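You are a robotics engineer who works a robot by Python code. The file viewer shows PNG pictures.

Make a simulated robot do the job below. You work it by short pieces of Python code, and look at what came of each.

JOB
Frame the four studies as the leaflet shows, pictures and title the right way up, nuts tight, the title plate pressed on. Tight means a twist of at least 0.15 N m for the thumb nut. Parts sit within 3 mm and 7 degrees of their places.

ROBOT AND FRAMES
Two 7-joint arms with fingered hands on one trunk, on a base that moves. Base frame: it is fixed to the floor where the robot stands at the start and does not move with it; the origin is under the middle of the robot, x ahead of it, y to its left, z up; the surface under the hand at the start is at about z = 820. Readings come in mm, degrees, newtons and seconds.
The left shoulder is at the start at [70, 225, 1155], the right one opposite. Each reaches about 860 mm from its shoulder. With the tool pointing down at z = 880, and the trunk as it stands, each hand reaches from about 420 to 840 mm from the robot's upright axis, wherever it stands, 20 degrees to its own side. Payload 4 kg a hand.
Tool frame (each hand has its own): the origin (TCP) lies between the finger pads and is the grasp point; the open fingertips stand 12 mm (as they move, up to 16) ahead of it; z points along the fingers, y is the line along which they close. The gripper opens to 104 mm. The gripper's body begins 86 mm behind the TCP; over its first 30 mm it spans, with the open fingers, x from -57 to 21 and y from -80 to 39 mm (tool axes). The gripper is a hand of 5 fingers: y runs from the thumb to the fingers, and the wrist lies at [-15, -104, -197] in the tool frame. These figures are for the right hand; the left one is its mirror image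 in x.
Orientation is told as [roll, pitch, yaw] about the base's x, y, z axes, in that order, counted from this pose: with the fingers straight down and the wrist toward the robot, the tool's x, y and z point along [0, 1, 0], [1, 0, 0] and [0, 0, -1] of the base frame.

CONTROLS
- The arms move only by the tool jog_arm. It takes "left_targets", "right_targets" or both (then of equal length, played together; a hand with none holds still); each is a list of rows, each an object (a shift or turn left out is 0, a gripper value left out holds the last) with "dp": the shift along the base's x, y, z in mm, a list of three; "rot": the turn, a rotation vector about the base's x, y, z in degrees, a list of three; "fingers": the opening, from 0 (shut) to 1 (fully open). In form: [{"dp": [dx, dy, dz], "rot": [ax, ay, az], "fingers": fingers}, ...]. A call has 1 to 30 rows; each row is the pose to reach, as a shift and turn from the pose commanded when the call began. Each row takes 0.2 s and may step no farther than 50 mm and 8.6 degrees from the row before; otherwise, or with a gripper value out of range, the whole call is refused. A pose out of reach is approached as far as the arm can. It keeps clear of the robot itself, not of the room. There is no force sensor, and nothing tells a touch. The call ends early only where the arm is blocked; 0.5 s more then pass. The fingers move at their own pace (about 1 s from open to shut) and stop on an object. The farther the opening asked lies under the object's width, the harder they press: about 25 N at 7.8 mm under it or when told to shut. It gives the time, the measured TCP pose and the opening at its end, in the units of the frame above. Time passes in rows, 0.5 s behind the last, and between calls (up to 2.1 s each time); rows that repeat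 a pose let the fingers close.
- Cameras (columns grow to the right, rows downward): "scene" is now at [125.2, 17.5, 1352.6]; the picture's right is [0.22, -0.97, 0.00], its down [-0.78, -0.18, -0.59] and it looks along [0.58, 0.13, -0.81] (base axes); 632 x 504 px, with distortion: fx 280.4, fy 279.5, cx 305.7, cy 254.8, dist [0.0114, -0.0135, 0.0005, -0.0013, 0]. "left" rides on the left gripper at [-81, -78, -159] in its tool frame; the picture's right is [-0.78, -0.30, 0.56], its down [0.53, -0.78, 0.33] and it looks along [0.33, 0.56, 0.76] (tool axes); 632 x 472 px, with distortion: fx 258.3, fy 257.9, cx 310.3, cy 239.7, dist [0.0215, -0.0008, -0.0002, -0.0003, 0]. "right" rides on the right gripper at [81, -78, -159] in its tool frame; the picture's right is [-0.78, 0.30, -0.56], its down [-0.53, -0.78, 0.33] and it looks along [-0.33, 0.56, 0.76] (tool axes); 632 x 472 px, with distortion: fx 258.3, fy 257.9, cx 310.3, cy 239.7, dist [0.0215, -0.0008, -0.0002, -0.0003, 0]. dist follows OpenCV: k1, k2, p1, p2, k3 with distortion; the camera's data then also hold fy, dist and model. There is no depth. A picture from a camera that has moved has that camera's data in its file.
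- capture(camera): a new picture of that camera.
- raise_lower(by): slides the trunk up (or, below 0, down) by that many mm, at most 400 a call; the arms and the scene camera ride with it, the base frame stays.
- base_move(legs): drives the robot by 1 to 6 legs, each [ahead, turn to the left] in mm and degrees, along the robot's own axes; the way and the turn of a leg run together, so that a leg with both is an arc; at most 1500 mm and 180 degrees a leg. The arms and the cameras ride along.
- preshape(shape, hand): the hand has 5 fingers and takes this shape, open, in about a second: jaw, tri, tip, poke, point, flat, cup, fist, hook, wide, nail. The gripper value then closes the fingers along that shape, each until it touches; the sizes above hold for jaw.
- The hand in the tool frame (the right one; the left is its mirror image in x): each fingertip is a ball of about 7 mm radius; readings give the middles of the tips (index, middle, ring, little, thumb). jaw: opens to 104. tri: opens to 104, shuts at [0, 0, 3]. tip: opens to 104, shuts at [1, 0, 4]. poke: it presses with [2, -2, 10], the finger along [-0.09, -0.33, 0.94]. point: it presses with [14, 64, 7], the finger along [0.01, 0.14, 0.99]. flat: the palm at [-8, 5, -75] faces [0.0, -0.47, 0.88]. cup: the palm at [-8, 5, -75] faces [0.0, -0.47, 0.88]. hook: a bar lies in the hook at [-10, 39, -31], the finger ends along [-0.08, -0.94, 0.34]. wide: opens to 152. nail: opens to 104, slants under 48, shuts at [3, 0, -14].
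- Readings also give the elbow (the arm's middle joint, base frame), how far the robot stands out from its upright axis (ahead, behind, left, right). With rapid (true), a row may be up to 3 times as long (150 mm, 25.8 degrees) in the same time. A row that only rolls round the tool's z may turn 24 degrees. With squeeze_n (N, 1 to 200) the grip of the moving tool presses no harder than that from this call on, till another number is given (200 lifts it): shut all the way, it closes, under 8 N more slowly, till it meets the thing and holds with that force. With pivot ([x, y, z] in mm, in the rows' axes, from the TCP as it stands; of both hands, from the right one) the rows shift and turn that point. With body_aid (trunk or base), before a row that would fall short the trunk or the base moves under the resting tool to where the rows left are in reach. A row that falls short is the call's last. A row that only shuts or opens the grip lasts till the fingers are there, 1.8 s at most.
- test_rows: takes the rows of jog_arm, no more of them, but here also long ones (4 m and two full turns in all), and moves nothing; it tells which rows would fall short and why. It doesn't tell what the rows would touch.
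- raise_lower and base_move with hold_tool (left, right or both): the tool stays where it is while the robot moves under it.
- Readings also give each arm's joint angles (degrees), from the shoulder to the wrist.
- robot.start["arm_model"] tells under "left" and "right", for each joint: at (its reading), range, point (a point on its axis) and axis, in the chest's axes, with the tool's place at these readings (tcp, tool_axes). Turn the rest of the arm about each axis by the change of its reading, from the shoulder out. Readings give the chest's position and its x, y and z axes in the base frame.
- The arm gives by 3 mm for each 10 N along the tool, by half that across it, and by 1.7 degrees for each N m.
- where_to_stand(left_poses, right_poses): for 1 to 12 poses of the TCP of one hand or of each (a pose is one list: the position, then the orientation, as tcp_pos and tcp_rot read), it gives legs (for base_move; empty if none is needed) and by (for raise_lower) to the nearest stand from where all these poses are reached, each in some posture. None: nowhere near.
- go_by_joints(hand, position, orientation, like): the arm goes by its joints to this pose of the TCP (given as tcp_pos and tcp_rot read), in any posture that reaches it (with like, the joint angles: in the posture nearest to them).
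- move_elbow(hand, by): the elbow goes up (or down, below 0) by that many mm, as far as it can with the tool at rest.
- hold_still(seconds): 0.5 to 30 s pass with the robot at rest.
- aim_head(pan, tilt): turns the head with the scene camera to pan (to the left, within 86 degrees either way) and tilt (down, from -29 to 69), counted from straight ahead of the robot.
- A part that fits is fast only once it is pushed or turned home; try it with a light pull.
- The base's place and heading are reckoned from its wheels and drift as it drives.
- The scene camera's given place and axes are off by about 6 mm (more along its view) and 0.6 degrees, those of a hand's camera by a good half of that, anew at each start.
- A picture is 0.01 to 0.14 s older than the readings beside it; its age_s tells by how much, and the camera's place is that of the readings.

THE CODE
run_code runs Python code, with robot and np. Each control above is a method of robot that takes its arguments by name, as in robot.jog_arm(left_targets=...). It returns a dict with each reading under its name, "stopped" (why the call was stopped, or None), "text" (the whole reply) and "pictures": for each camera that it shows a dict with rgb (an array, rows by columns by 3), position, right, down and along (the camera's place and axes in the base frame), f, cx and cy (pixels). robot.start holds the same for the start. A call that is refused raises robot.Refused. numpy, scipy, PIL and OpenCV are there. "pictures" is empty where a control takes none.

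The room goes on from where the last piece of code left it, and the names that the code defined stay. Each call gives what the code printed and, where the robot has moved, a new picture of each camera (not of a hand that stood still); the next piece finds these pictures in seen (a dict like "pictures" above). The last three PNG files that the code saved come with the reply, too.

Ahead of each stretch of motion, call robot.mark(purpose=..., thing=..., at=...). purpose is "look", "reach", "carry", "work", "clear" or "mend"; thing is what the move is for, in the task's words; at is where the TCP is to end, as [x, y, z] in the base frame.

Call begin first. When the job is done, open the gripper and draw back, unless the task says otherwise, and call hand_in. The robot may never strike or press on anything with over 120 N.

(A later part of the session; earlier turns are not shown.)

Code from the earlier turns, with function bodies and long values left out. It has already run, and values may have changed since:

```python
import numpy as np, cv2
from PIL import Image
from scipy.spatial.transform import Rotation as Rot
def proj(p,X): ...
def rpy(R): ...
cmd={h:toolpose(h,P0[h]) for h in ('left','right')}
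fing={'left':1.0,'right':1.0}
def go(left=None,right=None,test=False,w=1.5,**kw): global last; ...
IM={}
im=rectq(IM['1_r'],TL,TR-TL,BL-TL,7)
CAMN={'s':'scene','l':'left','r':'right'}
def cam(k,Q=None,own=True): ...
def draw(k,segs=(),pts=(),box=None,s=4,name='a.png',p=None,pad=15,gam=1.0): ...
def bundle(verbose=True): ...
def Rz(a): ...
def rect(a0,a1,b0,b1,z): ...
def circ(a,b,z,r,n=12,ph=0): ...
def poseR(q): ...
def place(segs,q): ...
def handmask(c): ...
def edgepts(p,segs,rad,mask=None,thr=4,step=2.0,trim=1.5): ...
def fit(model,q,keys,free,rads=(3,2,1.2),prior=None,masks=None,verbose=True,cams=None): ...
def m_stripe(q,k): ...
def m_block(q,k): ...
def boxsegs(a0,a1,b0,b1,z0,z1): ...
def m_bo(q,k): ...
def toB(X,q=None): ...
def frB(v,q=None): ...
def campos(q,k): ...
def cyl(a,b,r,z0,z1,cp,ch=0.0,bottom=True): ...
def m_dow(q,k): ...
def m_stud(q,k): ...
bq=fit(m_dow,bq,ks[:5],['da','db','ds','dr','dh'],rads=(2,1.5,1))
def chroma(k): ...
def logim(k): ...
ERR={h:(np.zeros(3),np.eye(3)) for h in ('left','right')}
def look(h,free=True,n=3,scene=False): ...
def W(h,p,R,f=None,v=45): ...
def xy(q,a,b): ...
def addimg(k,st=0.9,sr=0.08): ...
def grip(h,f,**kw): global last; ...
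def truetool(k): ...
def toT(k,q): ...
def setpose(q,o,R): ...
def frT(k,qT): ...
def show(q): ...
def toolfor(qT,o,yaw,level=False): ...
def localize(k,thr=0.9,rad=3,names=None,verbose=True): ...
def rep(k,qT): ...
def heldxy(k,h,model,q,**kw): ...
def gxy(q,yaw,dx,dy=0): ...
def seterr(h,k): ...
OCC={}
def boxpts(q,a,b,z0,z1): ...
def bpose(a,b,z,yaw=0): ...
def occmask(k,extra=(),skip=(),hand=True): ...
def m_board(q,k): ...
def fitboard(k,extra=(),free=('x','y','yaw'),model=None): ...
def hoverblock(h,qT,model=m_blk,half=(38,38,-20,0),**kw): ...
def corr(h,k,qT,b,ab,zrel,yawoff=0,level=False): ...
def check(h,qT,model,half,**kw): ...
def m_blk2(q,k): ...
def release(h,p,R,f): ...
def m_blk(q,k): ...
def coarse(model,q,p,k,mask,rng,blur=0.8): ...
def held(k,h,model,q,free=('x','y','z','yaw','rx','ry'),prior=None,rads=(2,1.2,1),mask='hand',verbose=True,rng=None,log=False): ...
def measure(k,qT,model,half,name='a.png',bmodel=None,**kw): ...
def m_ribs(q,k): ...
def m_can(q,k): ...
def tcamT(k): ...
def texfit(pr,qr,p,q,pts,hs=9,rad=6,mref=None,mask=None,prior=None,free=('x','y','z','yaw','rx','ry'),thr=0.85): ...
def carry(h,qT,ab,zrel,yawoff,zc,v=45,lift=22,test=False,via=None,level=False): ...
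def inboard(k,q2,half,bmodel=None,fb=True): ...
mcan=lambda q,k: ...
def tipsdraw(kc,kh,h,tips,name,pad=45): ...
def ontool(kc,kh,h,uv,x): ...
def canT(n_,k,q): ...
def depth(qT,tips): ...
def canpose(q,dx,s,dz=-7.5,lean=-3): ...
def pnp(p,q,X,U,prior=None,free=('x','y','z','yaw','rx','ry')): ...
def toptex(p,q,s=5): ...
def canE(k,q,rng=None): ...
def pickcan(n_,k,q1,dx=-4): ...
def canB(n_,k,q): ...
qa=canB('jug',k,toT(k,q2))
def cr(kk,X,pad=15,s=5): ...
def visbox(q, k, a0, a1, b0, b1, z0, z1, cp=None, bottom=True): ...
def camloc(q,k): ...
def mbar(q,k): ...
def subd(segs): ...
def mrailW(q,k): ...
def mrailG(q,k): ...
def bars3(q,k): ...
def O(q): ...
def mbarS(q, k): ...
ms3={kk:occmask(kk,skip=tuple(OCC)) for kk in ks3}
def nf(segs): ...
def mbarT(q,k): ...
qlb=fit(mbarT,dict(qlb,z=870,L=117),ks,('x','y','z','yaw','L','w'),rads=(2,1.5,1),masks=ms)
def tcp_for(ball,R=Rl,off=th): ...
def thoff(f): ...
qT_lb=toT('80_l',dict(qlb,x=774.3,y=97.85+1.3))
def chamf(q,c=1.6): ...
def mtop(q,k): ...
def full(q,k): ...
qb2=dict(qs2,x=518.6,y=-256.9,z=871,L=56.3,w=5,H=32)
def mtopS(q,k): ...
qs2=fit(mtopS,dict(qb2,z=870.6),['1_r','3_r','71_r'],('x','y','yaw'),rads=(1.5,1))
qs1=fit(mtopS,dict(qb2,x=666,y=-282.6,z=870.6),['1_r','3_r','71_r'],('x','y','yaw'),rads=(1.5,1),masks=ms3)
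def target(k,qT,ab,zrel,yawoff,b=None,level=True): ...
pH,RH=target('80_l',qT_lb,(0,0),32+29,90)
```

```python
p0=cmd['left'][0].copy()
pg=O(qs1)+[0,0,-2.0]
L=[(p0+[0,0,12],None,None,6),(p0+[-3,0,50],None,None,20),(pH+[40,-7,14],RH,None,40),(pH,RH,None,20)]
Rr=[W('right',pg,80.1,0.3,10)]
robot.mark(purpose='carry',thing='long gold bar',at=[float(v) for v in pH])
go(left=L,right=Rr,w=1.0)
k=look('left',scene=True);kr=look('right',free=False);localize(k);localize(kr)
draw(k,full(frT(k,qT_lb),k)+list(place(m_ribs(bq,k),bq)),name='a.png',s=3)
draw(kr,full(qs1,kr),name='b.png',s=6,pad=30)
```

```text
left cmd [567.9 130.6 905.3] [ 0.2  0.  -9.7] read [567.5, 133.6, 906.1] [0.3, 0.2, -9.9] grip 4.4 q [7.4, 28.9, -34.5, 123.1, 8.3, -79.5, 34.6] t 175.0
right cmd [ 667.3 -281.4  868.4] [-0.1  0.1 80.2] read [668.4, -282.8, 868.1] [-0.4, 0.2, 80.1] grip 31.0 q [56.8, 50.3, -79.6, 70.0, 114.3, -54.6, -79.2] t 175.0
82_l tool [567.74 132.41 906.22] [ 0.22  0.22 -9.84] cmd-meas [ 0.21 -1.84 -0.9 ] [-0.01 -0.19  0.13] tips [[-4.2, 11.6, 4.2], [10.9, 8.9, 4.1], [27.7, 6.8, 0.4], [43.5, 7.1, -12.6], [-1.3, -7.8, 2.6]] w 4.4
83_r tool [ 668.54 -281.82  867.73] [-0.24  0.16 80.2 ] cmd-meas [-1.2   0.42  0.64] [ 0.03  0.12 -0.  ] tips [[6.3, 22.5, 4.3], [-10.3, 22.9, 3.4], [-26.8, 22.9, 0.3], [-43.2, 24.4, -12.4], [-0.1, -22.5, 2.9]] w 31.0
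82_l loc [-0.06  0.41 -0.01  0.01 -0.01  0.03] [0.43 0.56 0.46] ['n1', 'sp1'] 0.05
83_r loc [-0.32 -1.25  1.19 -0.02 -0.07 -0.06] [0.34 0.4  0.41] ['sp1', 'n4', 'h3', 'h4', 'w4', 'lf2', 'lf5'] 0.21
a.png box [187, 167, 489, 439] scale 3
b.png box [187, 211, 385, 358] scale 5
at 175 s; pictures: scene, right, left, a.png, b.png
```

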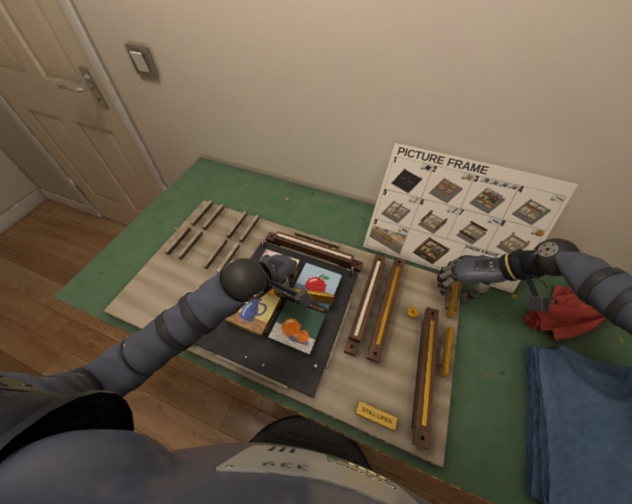

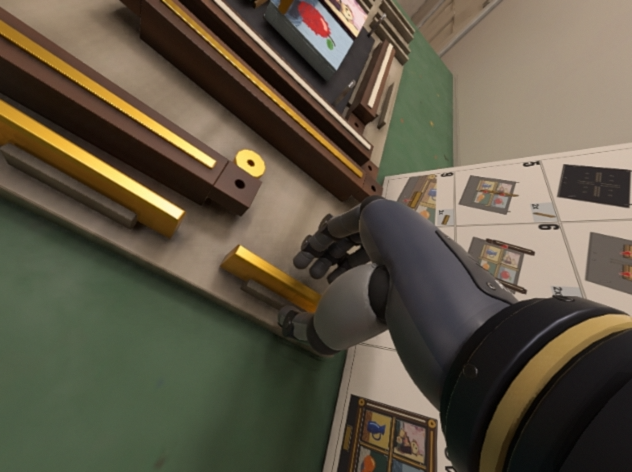

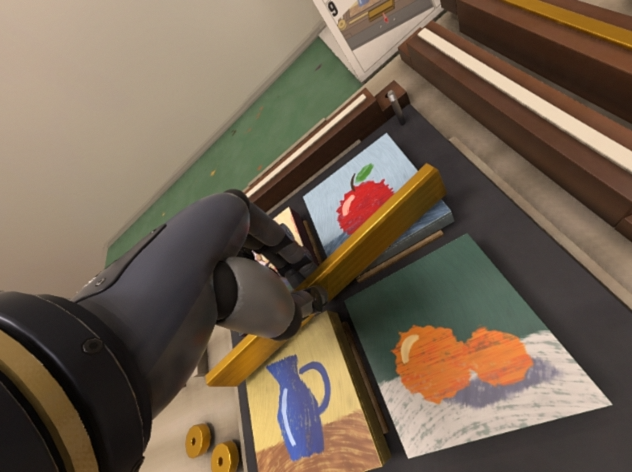

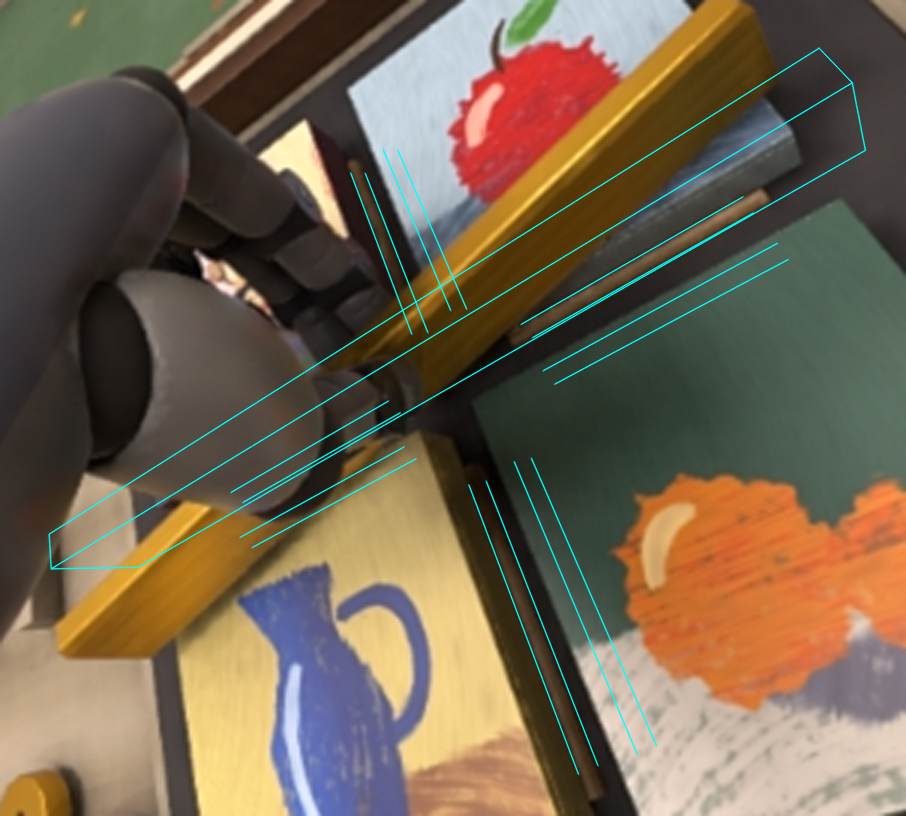

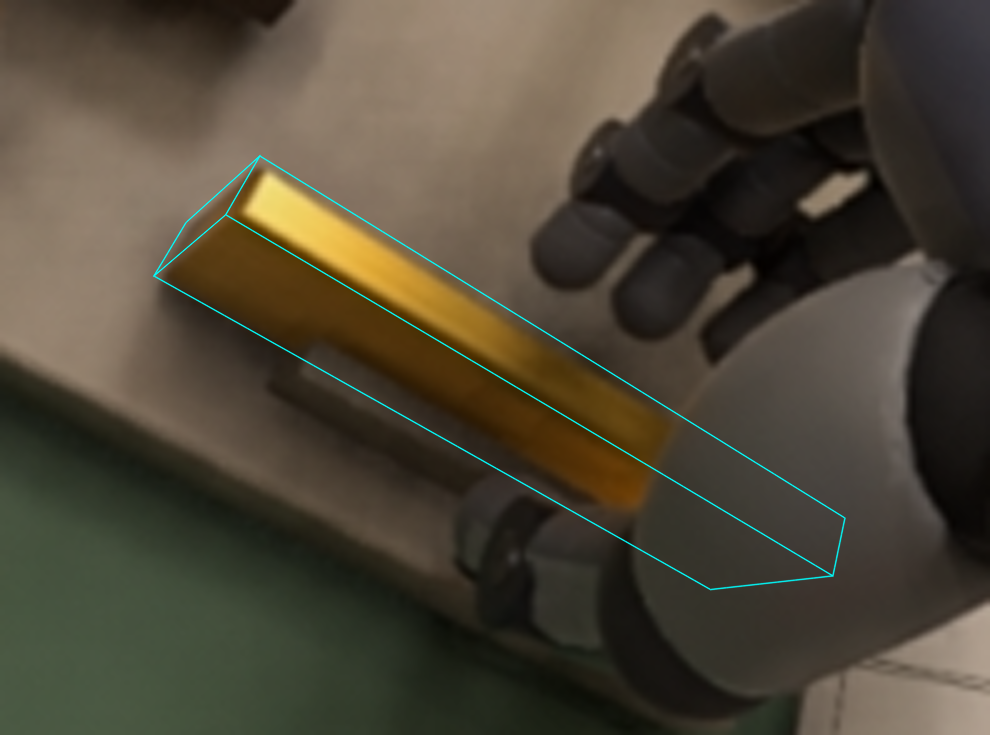

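```python
def Xb(q,sL,sw,sz): return [sL*(q['L']-0.7),sw*(q['w']-0.7),-0.7 if sz else -(q['H']-0.7)]
# bar local +x = left (+b), local +y = towards the robot (-a)
X=np.array([Xb(qlb,-1,-1,1),Xb(qlb,-1,1,1),Xb(qlb,-1,1,0),Xb(qlb,1,-1,1),Xb(qlb,1,1,1),Xb(qlb,1,1,0)])
U=np.array([[427,163.5],[438,171],[444.5,196],[206,376],[208,385.5],[238,386]])
qw=frT(k,qT_lb)
qw2=pnp(cam(k),qw,X,U,prior={'z':(qw['z'],1.5)});print(qw2,proj(cam(k),np.array([O(qw2)+poseR(qw2)@x for x in X]))-U)
draw(k,full(qw2,k),name='a.png',s=4)
draw(k[:-1]+'s',full(qw2,k[:-1]+'s'),name='b.png',s=8)
```

```text
pnp {'x': 570.16, 'y': 133.37, 'z': 906.26, 'yaw': 94.2, 'rx': 3.94, 'ry': -2.31} [ 0.6  2.7 -1.5 -1.   1.5 -2.1  0.3 -0.2 -0.   1.1 -1.2 -0.7 -1.7]
{'x': 570.1569690244693, 'y': 133.36587039743785, 'z': 906.259172418996, 'yaw': 94.19609852562704, 'rx': 3.938242140234414, 'ry': -2.31049260557481, 'L': 118.3, 'w': 5.0, 'H': 32} [[ 0.36471664  1.59412815]
 [-0.89939303 -0.61740097]
 [ 0.90521726 -1.2599634 ]
 [ 0.18763656 -0.14022648]
 [-0.01275393  0.65138008]
 [-0.73448522 -0.44427255]]
a.png box [189, 148, 462, 402] scale 4
b.png box [221, 264, 348, 318] scale 8
at 175 s; pictures: a.png, b.png
```

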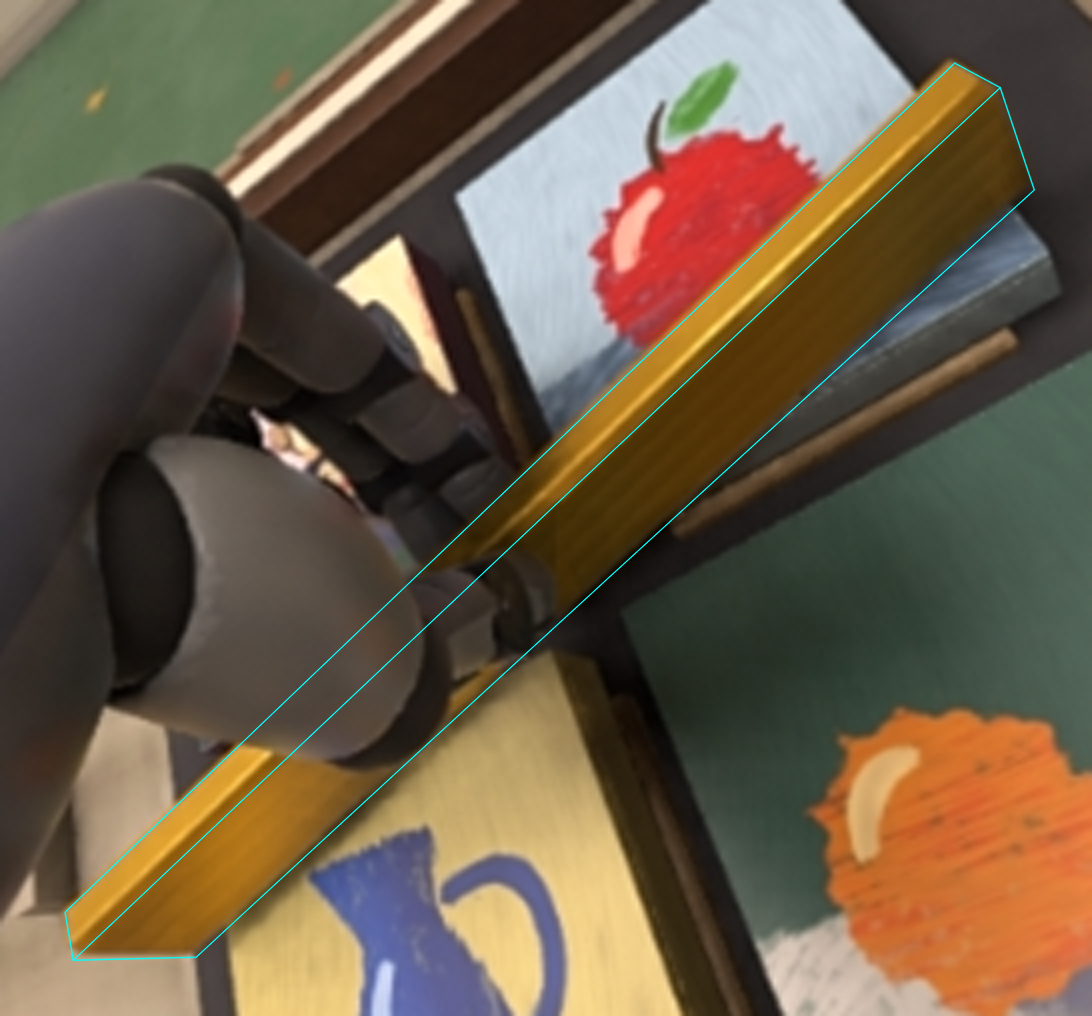

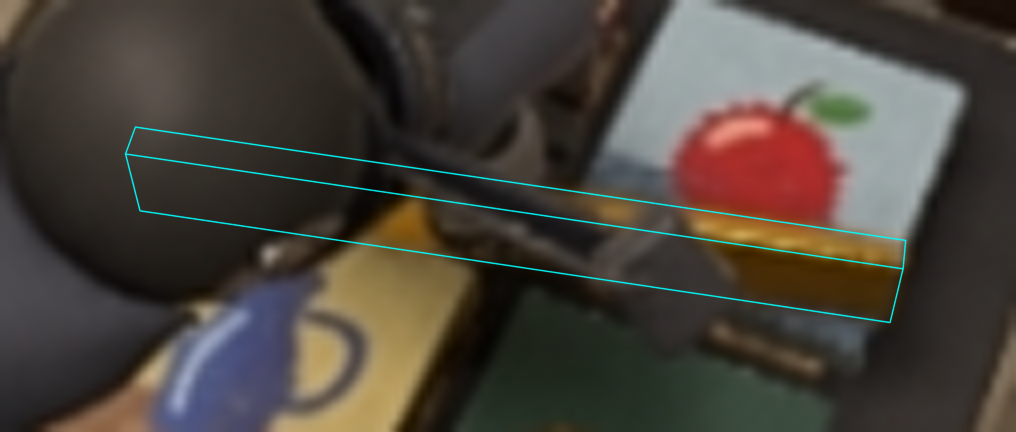

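```python
from scipy.spatial import ConvexHull
def chv(q,c=1.0):
    L,w,H=q['L'],q['w'],q['H'];V=[]
    for sx in(-1,1):
        for sy in(-1,1):
            for z,sz in((0,1),(-H,-1)):
                V+=[[sx*L,sy*(w-c),z-sz*c],[sx*(L-c),sy*w,z-sz*c],[sx*(L-c),sy*(w-c),z]]
    return np.array(V,float)
def silmodel(q0,ks,vf=chv,keep=None):
    E={}
    for k in ks:
        V=vf(q0);c=camloc(q0,k);d=V-c;ax=d.mean(0);ax/=np.linalg.norm(ax)
        e1=np.cross(ax,[0.3,0.5,0.1]);e1/=np.linalg.norm(e1);e2=np.cross(ax,e1)
        hv=ConvexHull(np.c_[d@e1,d@e2]/(d@ax)[:,None]).vertices
        E[k]=[(i,j,int(np.ceil(np.linalg.norm(V[i]-V[j])/30))) for i,j in zip(hv,np.roll(hv,-1)) if np.linalg.norm(V[i]-V[j])>2.5 and (keep is None or keep(V[i],V[j]))]
    def m(q,k):
        V=vf(q);return [(V[i]+(V[j]-V[i])*s/n,V[i]+(V[j]-V[i])*(s+1)/n) for i,j,n in E[k] for s in range(n)]
    return m
def polymask(k,polys,base=None):
    m=np.zeros(IM[k]['rgb'].shape[:2],np.uint8) if base is None else base.copy()
    return m
hm=occmask(k,skip=tuple(OCC));print(hm.dtype,hm.shape,hm.mean(),hm[300,250],hm[50,50])
im=IM[k]['rgb'].copy();im[hm>0]*=0.5;Image.fromarray(im.astype(np.uint8)).save('c.png')
```

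```text
uint8 (472, 632) 0.1955588929414289 1 0
Traceback (most recent call last):
  File "code109", line 23, in <module>
    im=IM[k]['rgb'].copy();im[hm>0]*=0.5;Image.fromarray(im.astype(np.uint8)).save('c.png')
                           ^^^^^^^^^^^^^
numpy._core._exceptions._UFuncOutputCastingError: Cannot cast ufunc 'multiply' output from dtype('float64') to dtype('uint8') with casting rule 'same_kind'
at 175 s; pictures: none, as the robot has not moved
```

```python
ksn=k[:-1]+'s';localize(ksn,verbose=False)
def boxmask(k,keepbox):
    m=np.ones(IM[k]['rgb'].shape[:2],np.uint8);x0,y0,x1,y1=keepbox;m[y0:y1,x0:x1]=0;return m
mm={k:hm,ksn:boxmask(ksn,(313,280,345,312))}
q=qw2
for it in range(2):
    md=silmodel(q,[k,ksn]);q=fit(md,q,[k,ksn],('x','y','z','yaw','rx','ry'),rads=(2,1.2,1) if it==0 else (1,1),masks=mm,prior={'z':(qw['z'],1.5)})
qw3=q;print(toB(O(q)),toT(k,q))
draw(k,list(place(md(q,k),q)),name='a.png',s=4);draw(ksn,list(place(md(q,ksn),q)),name='b.png',s=8)
```

```text
{'x': (570.42, 0.2), 'y': (133.49, 0.3), 'z': (908.08, 0.26), 'yaw': (94.03, 0.13), 'rx': (5.23, 0.2), 'ry': (-1.73, 0.23)} {'82_l': (224, 0.11), '82_s': (14, 0.64)}
{'x': (570.43, 0.2), 'y': (133.47, 0.3), 'z': (908.07, 0.26), 'yaw': (94.04, 0.13), 'rx': (5.22, 0.2), 'ry': (-1.74, 0.23)} {'82_l': (224, 0.11), '82_s': (14, 0.64)}
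[ 0.82802146 -1.05098466 60.77057204] {'x': np.float64(2.6224376191128806), 'y': np.float64(1.0518143904957111), 'z': np.float64(1.8499552500270628), 'yaw': np.float64(103.85882360418094), 'rx': np.float64(5.066985693514626), 'ry': np.float64(-1.4684801109186436), 'L': 118.3, 'w': 5.0, 'H': 32}
a.png box [189, 147, 461, 401] scale 4
b.png box [221, 264, 348, 318] scale 8
at 175 s; pictures: a.png, b.png
```

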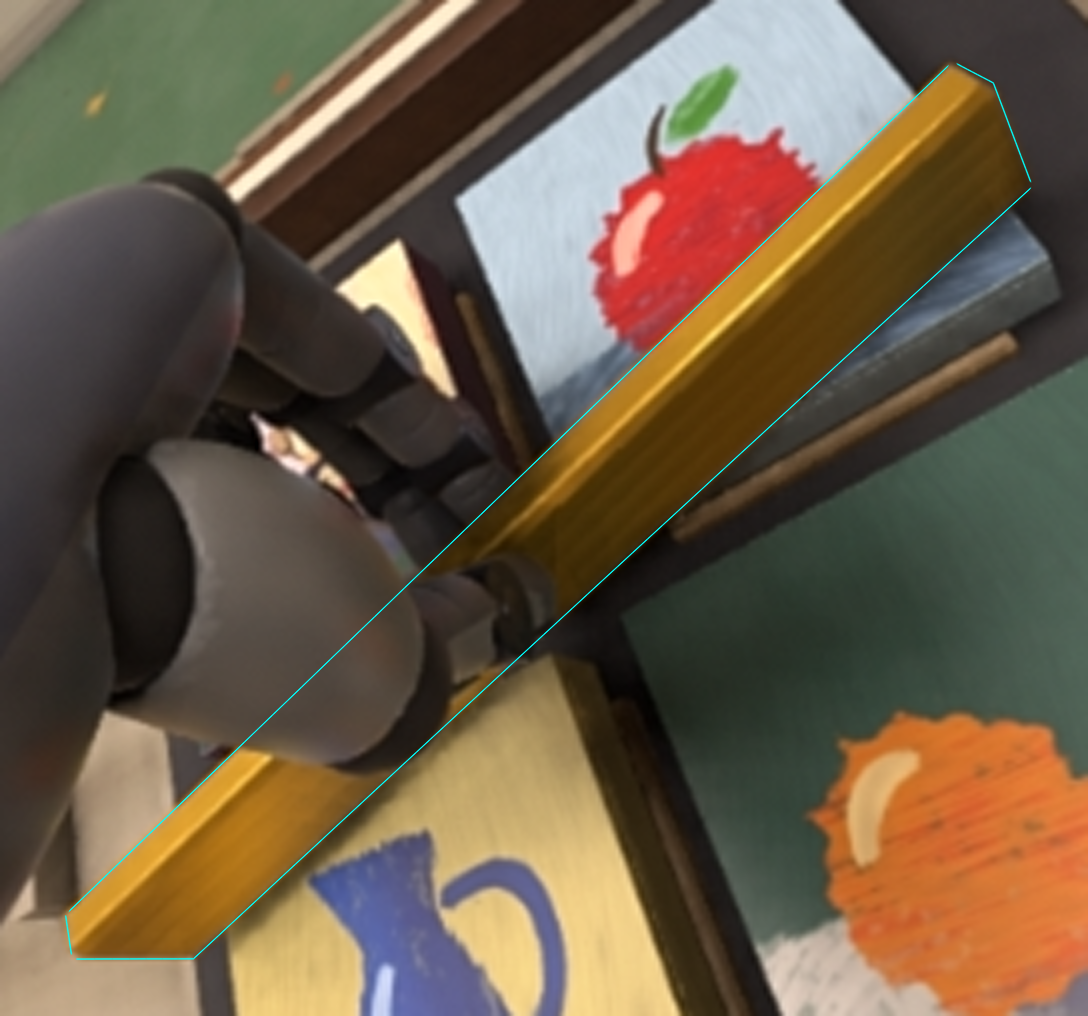

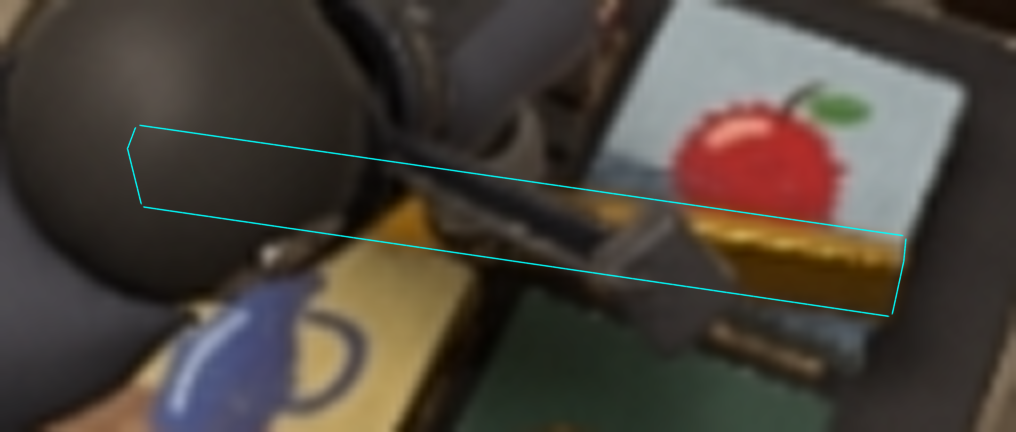

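```python
qT_lb=toT(k,qw3)
b=fitboard(k,[boxpts(qw3,120,7,-33,1)]);print(b['x'],b['y'],b['yaw'])
pH,RH=target(k,qT_lb,(0,0),32+27,90,b=dict(bq,x=(b['x']+bq['x'])/2,y=(b['y']+bq['y'])/2));print(pH,rpy(RH))
go(left=[(pH,RH,None,20)],w=1.0)
robot.mark(purpose='reach',thing='short gold bar',at=[float(v) for v in cmd['right'][0]])
last=robot.preshape(shape='tri',hand='right');fing['right']=1.0;print(last['right_fingertips'],last['right_tcp_pos'])
def barlook(qT,L=118.3,rads=(2,1.2,1),h='left',smask=None,zs=1.5):
    k=look(h,free=False,scene=smask is not None);localize(k)
    q=frT(k,qT);ks=[k];mm={k:occmask(k,skip=tuple(OCC))}
    if smask is not None: ksn=k[:-1]+'s';localize(ksn,verbose=False);ks.append(ksn);mm[ksn]=boxmask(ksn,smask)
    z0=q['z']
    for it in range(2):
        md=silmodel(q,ks);q=fit(md,q,ks,('x','y','z','yaw','rx','ry'),rads=rads if it==0 else (1,1),masks=mm,prior={'z':(z0,zs)},verbose=it==1)
    b=fitboard(k,[boxpts(q,q['L']+2,7,-33,1)])
    print('in board',toB(O(q),b).round(2),'yaw',round(q['yaw']-b['yaw'],2),'by lm',toB(O(q)).round(2),{a:round(v,2) for a,v in toT(k,q).items()})
    draw(k,list(place(md(q,k),q))+list(place(m_ribs(b,k),b)),name='a.png',s=3)
    if smask is not None: draw(ksn,list(place(md(q,ksn),q)),name='b.png',s=8)
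    return k,q,b
k,qw3,b=barlook(qT_lb,smask=(305,280,345,320))
```

```text
{'x': (569.29, 0.11), 'y': (135.6, 0.08), 'yaw': (-10.07, 0.04)} {'82_l': (85, 0.14)}
569.294218548361 135.60190298215662 -10.070973962361647
[567.16754513 132.82301242 903.31061081] [ -0.20152765  -5.44692559 -23.75894176]
left cmd [567.2 132.8 903.3] [ -0.2  -5.4 -23.8] read [567.9, 133.4, 903.1] [-0.1, -5.3, -23.7] grip 4.4 q [5.5, 36.6, -34.4, 123.3, 17.1, -64.0, 25.1] t 176.1
[[8.8, 56.1, 2.8], [-8.8, 58.5, 3.9], [-25.0, -6.6, -53.2], [-35.7, -9.1, -57.7], [-0.1, -58.8, 2.1]] [668.4, -282.8, 868.1]
84_l tool [567.7  133.7  903.39] [ -0.23  -5.25 -23.6 ] cmd-meas [-0.54 -0.88 -0.08] [-0.06 -0.19 -0.16] tips [[-6.5, 11.0, 4.8], [10.2, 10.5, 2.5], [28.3, 8.9, -0.6], [43.5, 7.1, -12.6], [0.1, -8.2, 2.9]] w 4.6
84_l loc [-0.96  0.42  0.34 -0.01 -0.01  0.  ] [0.25 0.41 0.49] ['h4', 'w4', 'w5', 'lf5'] 0.07
{'x': (568.56, 0.43), 'y': (136.26, 0.84), 'z': (907.36, 0.64), 'yaw': (78.35, 0.42), 'rx': (0.6, 0.47), 'ry': (1.83, 0.56)} {'84_l': (98, 0.35), '84_s': (8, 0.37)}
{'x': (568.83, 0.3), 'y': (134.99, 0.1), 'yaw': (-9.83, 0.04)} {'84_l': (75, 0.22)}
in board [-0.48  1.21 60.06] yaw 88.19 by lm [-1.5   1.37 60.06] {'x': np.float64(1.1), 'y': np.float64(2.69), 'z': np.float64(3.54), 'yaw': np.float64(102.07), 'rx': np.float64(5.69), 'ry': np.float64(0.51), 'L': 118.3, 'w': 5.0, 'H': 32}
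a.png box [190, 147, 464, 440] scale 3
b.png box [225, 255, 344, 328] scale 9
at 177 s; pictures: scene, right, left, a.png, b.png
```

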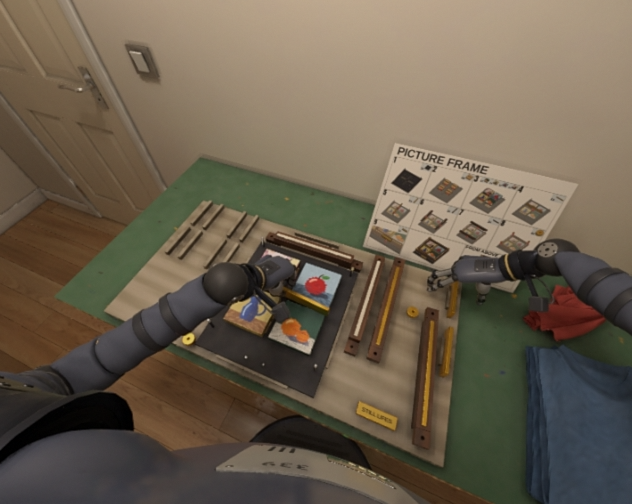

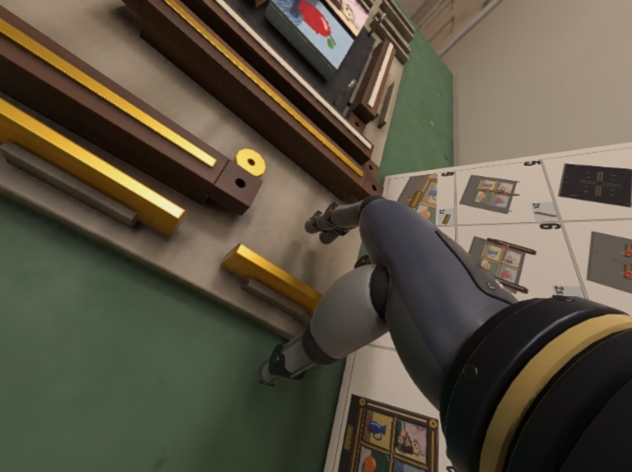

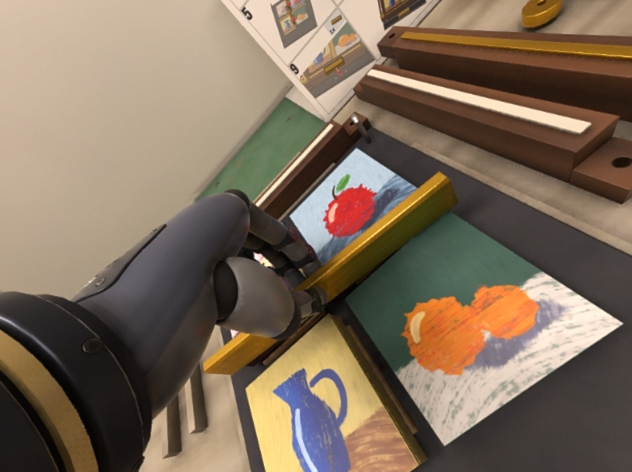

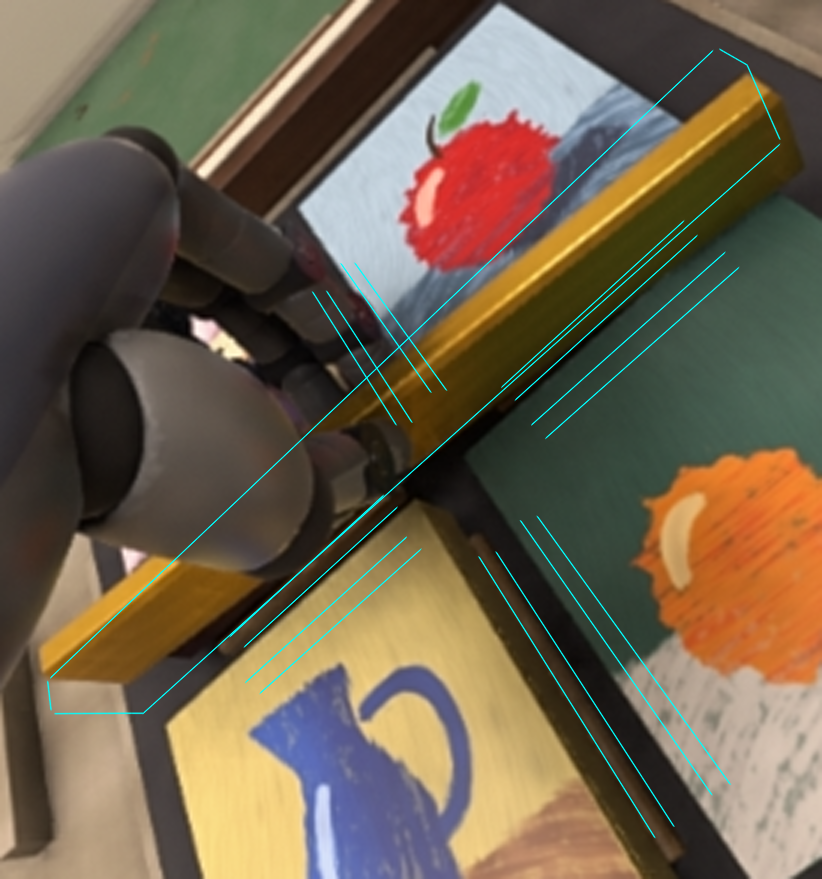

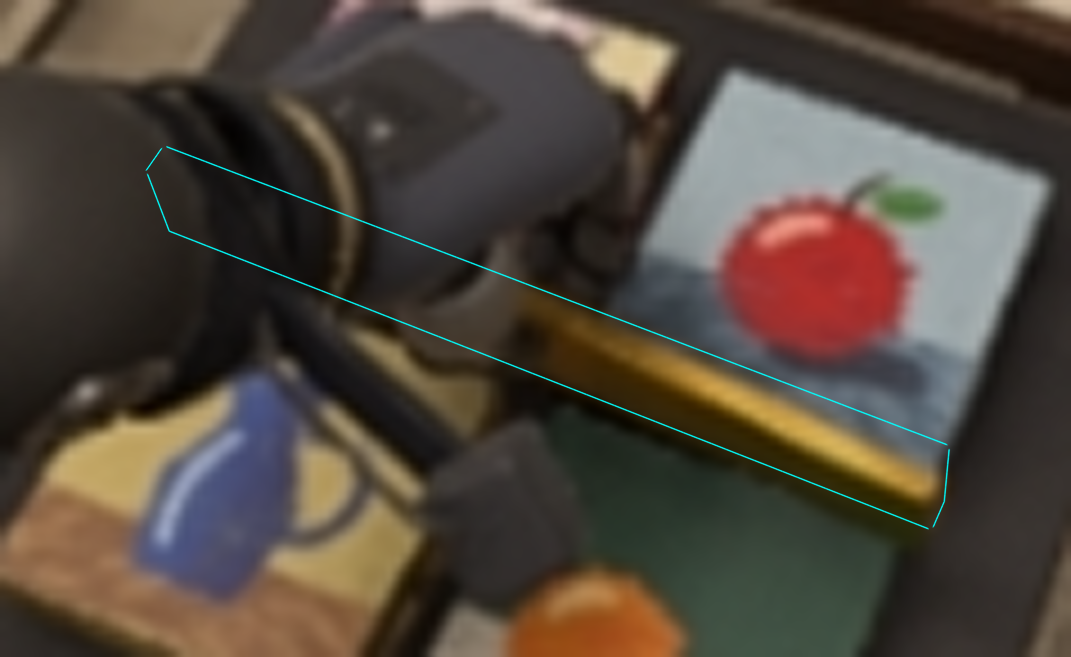

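```python
U=np.array([[440.7,171.7],[451.7,177],[457.7,203.7],[203.3,363],[204.7,373],[233.3,373.7]])
def barfit(k,q,smask=None,rads=(2,1.2,1),zs=1.5,z0=None,prior={}):
    ks=[k];mm={k:occmask(k,skip=tuple(OCC))}
    if smask is not None: ksn=k[:-1]+'s';ks.append(ksn);mm[ksn]=boxmask(ksn,smask)
    z0=q['z'] if z0 is None else z0
    for it in range(2):
        md=silmodel(q,ks);q=fit(md,q,ks,('x','y','z','yaw','rx','ry'),rads=rads if it==0 else (1,1),masks=mm,prior={'z':(z0,zs),**prior},verbose=it==1)
    b=fitboard(k,[boxpts(q,q['L']+2,7,-33,1)])
    print('in board',toB(O(q),b).round(2),'yaw',round(q['yaw']-b['yaw'],2),'by lm',toB(O(q)).round(2),{a:round(float(v),2) for a,v in toT(k,q).items()})
    draw(k,list(place(md(q,k),q))+list(place(m_ribs(b,k),b)),name='a.png',s=3)
    if smask is not None: draw(ksn,list(place(md(q,ksn),q)),name='b.png',s=8)
    return q,b
qw=frT(k,qT_lb);q=pnp(cam(k),qw,X,U,prior={'z':(qw['z'],1.5)})
qw3,b=barfit(k,q,smask=(290,280,345,320),z0=qw['z'])
```

```text
pnp {'x': 568.64, 'y': 133.23, 'z': 905.01, 'yaw': 75.2, 'rx': -0.74, 'ry': -1.11} [ 1.1 -0.6 -1.2  1.6  0.4 -1.4  0.3 -0.4 -0.4 -0.  -0.1  0.6 -0.5]
{'x': (568.95, 0.16), 'y': (135.29, 0.33), 'z': (906.07, 0.28), 'yaw': (74.46, 0.15), 'rx': (-0.96, 0.22), 'ry': (0.2, 0.22)} {'84_l': (213, 0.17), '84_s': (29, 0.16)}
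{'x': (568.83, 0.3), 'y': (134.99, 0.1), 'yaw': (-9.83, 0.04)} {'84_l': (75, 0.22)}
in board [ 0.07  0.32 58.77] yaw 84.3 by lm [-0.95  0.48 58.77] {'x': 1.73, 'y': 1.95, 'z': 2.18, 'yaw': 98.05, 'rx': 4.22, 'ry': -0.77, 'L': 118.3, 'w': 5.0, 'H': 32.0}
a.png box [188, 156, 472, 440] scale 3
b.png box [227, 252, 344, 331] scale 9
at 177 s; pictures: a.png, b.png
```

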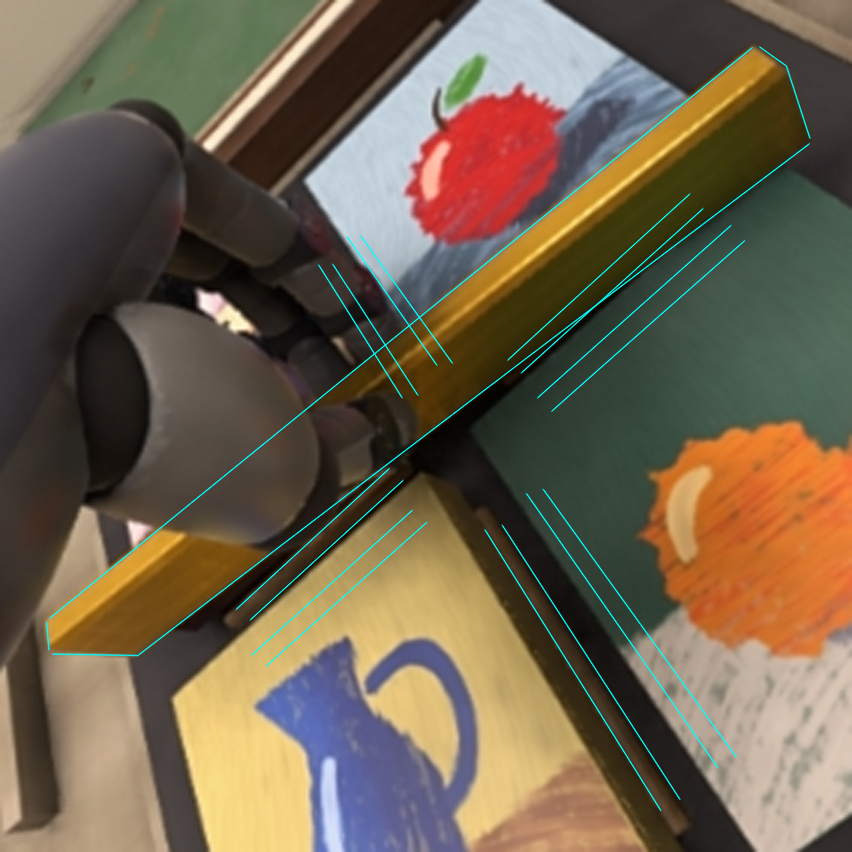

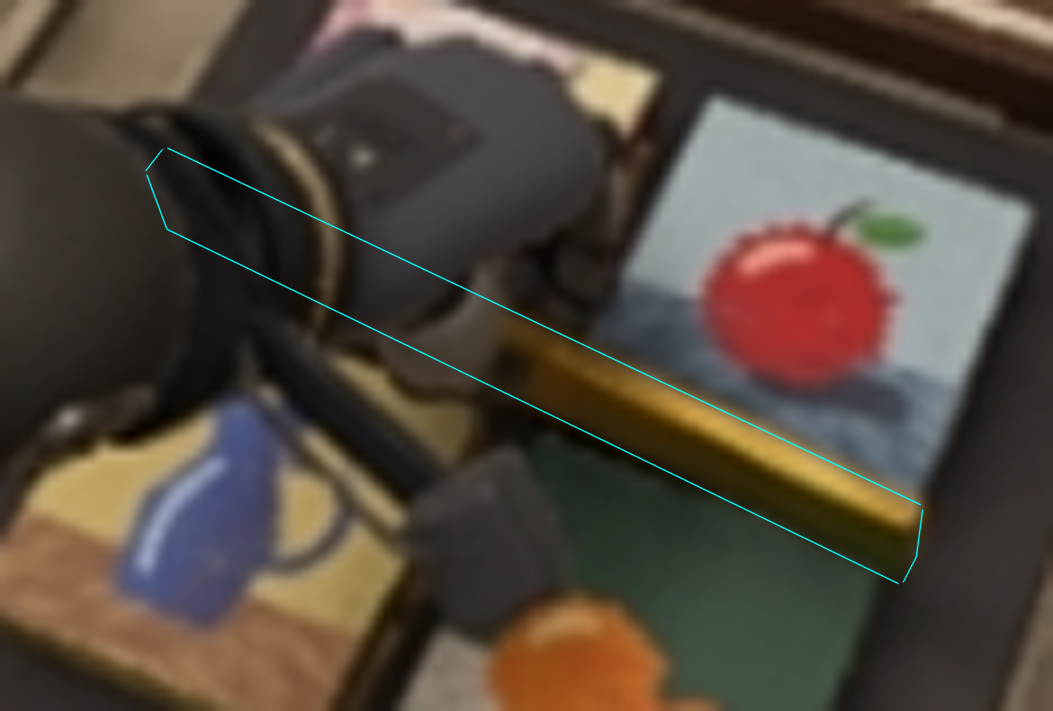

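```python
qT_lb=toT(k,qw3)
bb=dict(bq,x=569.0,y=135.0,yaw=-9.92)
pH,RH=target(k,qT_lb,(0,0),32+26,90,b=bb);print(pH,rpy(RH))
robot.mark(purpose='carry',thing='long gold bar',at=[float(v) for v in pH+[0,0,-24]])
go(left=[(pH,RH,None,20)],right=[(cmd['right'][0],None,0.0,20)],w=1.0)
print(last['right_fingertips'])
k=look('left',free=False,scene=True);localize(k);localize(k[:-1]+'s',verbose=False)
qw3,b=barfit(k,frT(k,qT_lb),smask=(295,280,345,320),rads=(3,2,1))
```

```text
[567.30965785 132.34174486 902.5695818 ] [ -0.14006485  -4.46952773 -18.14856336]
left cmd [567.3 132.3 902.6] [ -0.1  -4.5 -18.1] read [568.0, 133.4, 903.0] [0.2, -4.5, -18.1] grip 4.3 q [4.9, 33.5, -34.1, 123.8, 11.6, -68.6, 29.3] t 178.2
right cmd [ 667.3 -281.4  868.4] [-0.1  0.1 80.2] read [668.3, -282.8, 868.2] [-0.4, 0.2, 80.1] grip 69.5 q [56.7, 50.3, -79.6, 70.0, 114.3, -54.6, -79.3] t 178.2
[[8.1, 38.8, 4.1], [-9.1, 41.8, 3.5], [-24.5, -6.7, -55.2], [-37.5, -8.5, -62.2], [-0.1, -43.4, 3.5]]
85_l tool [568.66 133.28 903.2 ] [  0.12  -4.51 -18.15] cmd-meas [-1.35 -0.94 -0.63] [-0.23  0.12 -0.02] tips [[-5.7, 10.3, 4.5], [10.2, 10.5, 2.5], [28.1, 9.0, 0.2], [43.5, 7.1, -12.6], [1.1, -8.7, 1.9]] w 4.3
85_l loc [-0.6  -0.16 -0.29  0.01  0.02 -0.02] [0.65 0.62 0.57] ['h4', 'w4', 'lf5'] 0.11
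{'x': (569.04, 0.41), 'y': (137.68, 0.6), 'z': (906.76, 0.65), 'yaw': (77.43, 0.33), 'rx': (-0.48, 0.48), 'ry': (1.99, 0.48)} {'85_l': (96, 0.4), '85_s': (18, 0.41)}
{'x': (569.33, 0.25), 'y': (135.21, 0.11), 'yaw': (-10.06, 0.05)} {'85_l': (67, 0.22)}
in board [-0.72  2.38 59.46] yaw 87.49 by lm [-1.27  2.86 59.46] {'x': -0.16, 'y': 4.67, 'z': 3.9, 'yaw': 95.73, 'rx': 4.0, 'ry': 1.67, 'L': 118.3, 'w': 5.0, 'H': 32.0}
a.png box [188, 159, 475, 447] scale 3
b.png box [225, 255, 344, 328] scale 9
at 180 s; pictures: scene, right, left, a.png, b.png
```

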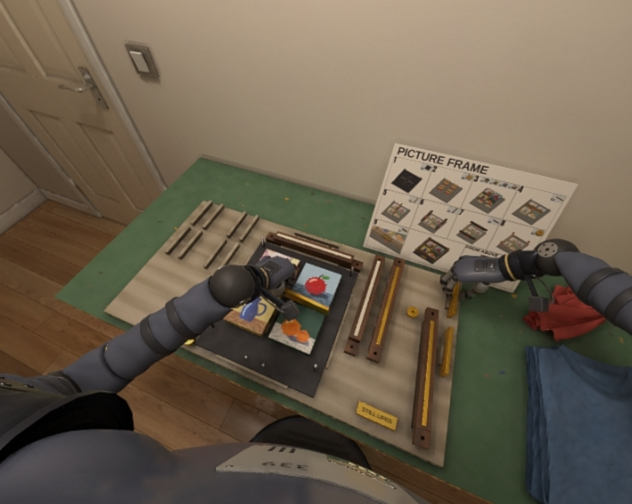

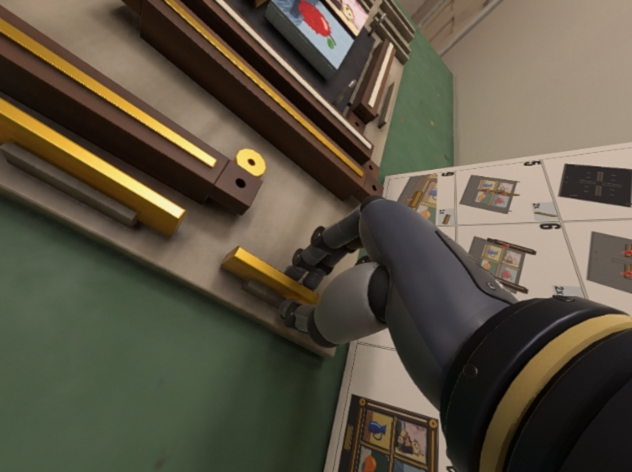

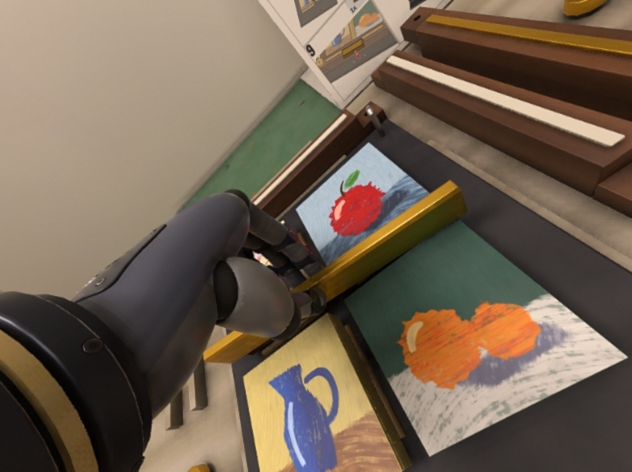

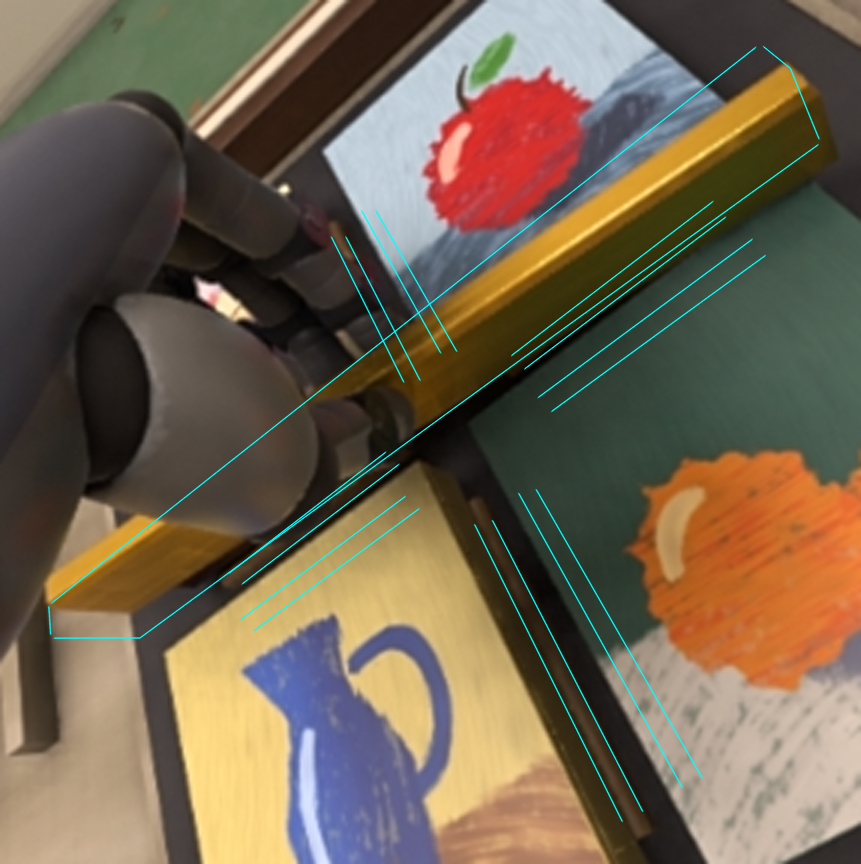

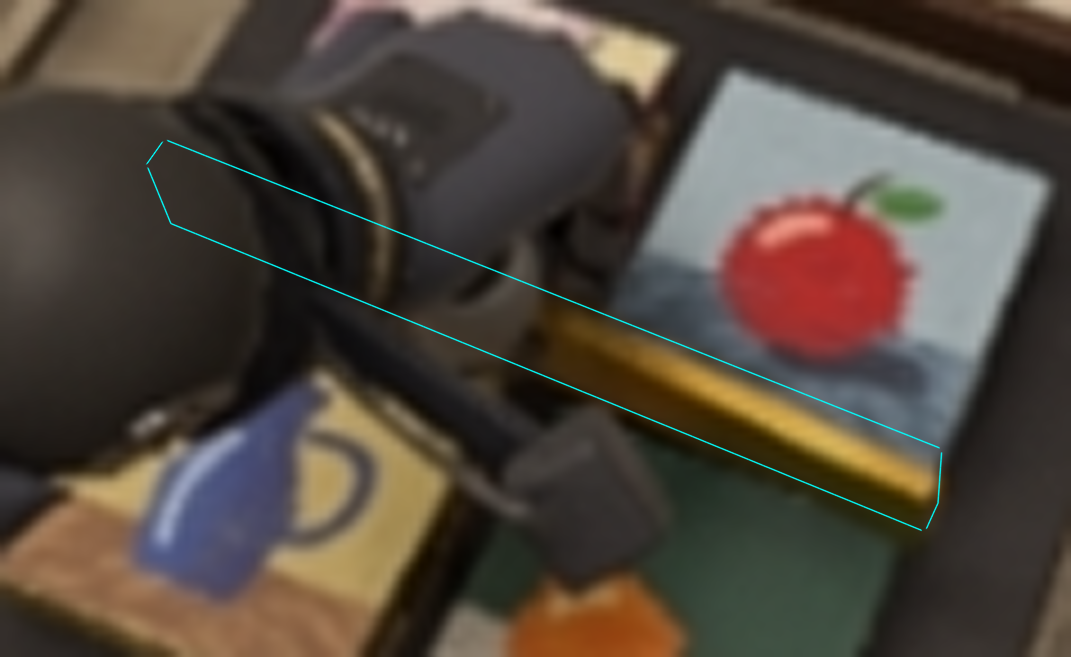

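```python
qw=frT(k,dict(qT_lb,yaw=92.5))
qw3,b=barfit(k,qw,smask=(295,280,345,320),rads=(3,2,1));qT_lb=toT(k,qw3)
k=look('left',free=False,scene=True);localize(k);localize(k[:-1]+'s',verbose=False)
qw4,b=barfit(k,frT(k,qT_lb),smask=(295,280,345,320),rads=(3,2,1))
```

```text
{'x': (568.97, 0.24), 'y': (136.48, 0.35), 'z': (906.35, 0.42), 'yaw': (74.33, 0.16), 'rx': (-2.96, 0.27), 'ry': (1.13, 0.27)} {'85_l': (199, 0.15), '85_s': (26, 0.24)}
{'x': (569.33, 0.25), 'y': (135.21, 0.11), 'yaw': (-10.06, 0.05)} {'85_l': (67, 0.22)}
in board [-0.58  1.19 59.05] yaw 84.39 by lm [-1.13  1.66 59.05] {'x': 0.12, 'y': 3.51, 'z': 3.47, 'yaw': 92.58, 'rx': 1.53, 'ry': 1.06, 'L': 118.3, 'w': 5.0, 'H': 32.0}
a.png box [187, 164, 481, 447] scale 3
b.png box [227, 253, 343, 330] scale 9
86_l tool [568.57 133.36 903.2 ] [  0.11  -4.51 -18.15] cmd-meas [-1.26 -1.02 -0.63] [-0.23  0.12 -0.02] tips [[-5.7, 10.3, 4.5], [10.2, 10.5, 2.5], [28.1, 9.0, 0.2], [43.5, 7.1, -12.6], [1.1, -8.7, 1.9]] w 4.3
86_l loc [-0.67 -0.16 -0.3   0.01  0.02 -0.02] [0.65 0.62 0.57] ['h4', 'w4', 'lf5'] 0.1
{'x': (568.78, 0.24), 'y': (136.45, 0.35), 'z': (906.24, 0.41), 'yaw': (74.38, 0.16), 'rx': (-3.03, 0.27), 'ry': (1.1, 0.27)} {'86_l': (197, 0.15), '86_s': (26, 0.18)}
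{'x': (569.21, 0.23), 'y': (135.21, 0.09), 'yaw': (-10.06, 0.04)} {'86_l': (72, 0.23)}
in board [-0.64  1.15 58.94] yaw 84.43 by lm [-1.31  1.6  58.94] {'x': 0.12, 'y': 3.4, 'z': 3.37, 'yaw': 92.63, 'rx': 1.46, 'ry': 1.02, 'L': 118.3, 'w': 5.0, 'H': 32.0}
a.png box [188, 164, 481, 447] scale 3
b.png box [227, 253, 343, 330] scale 9
at 180 s; pictures: a.png, b.png
```

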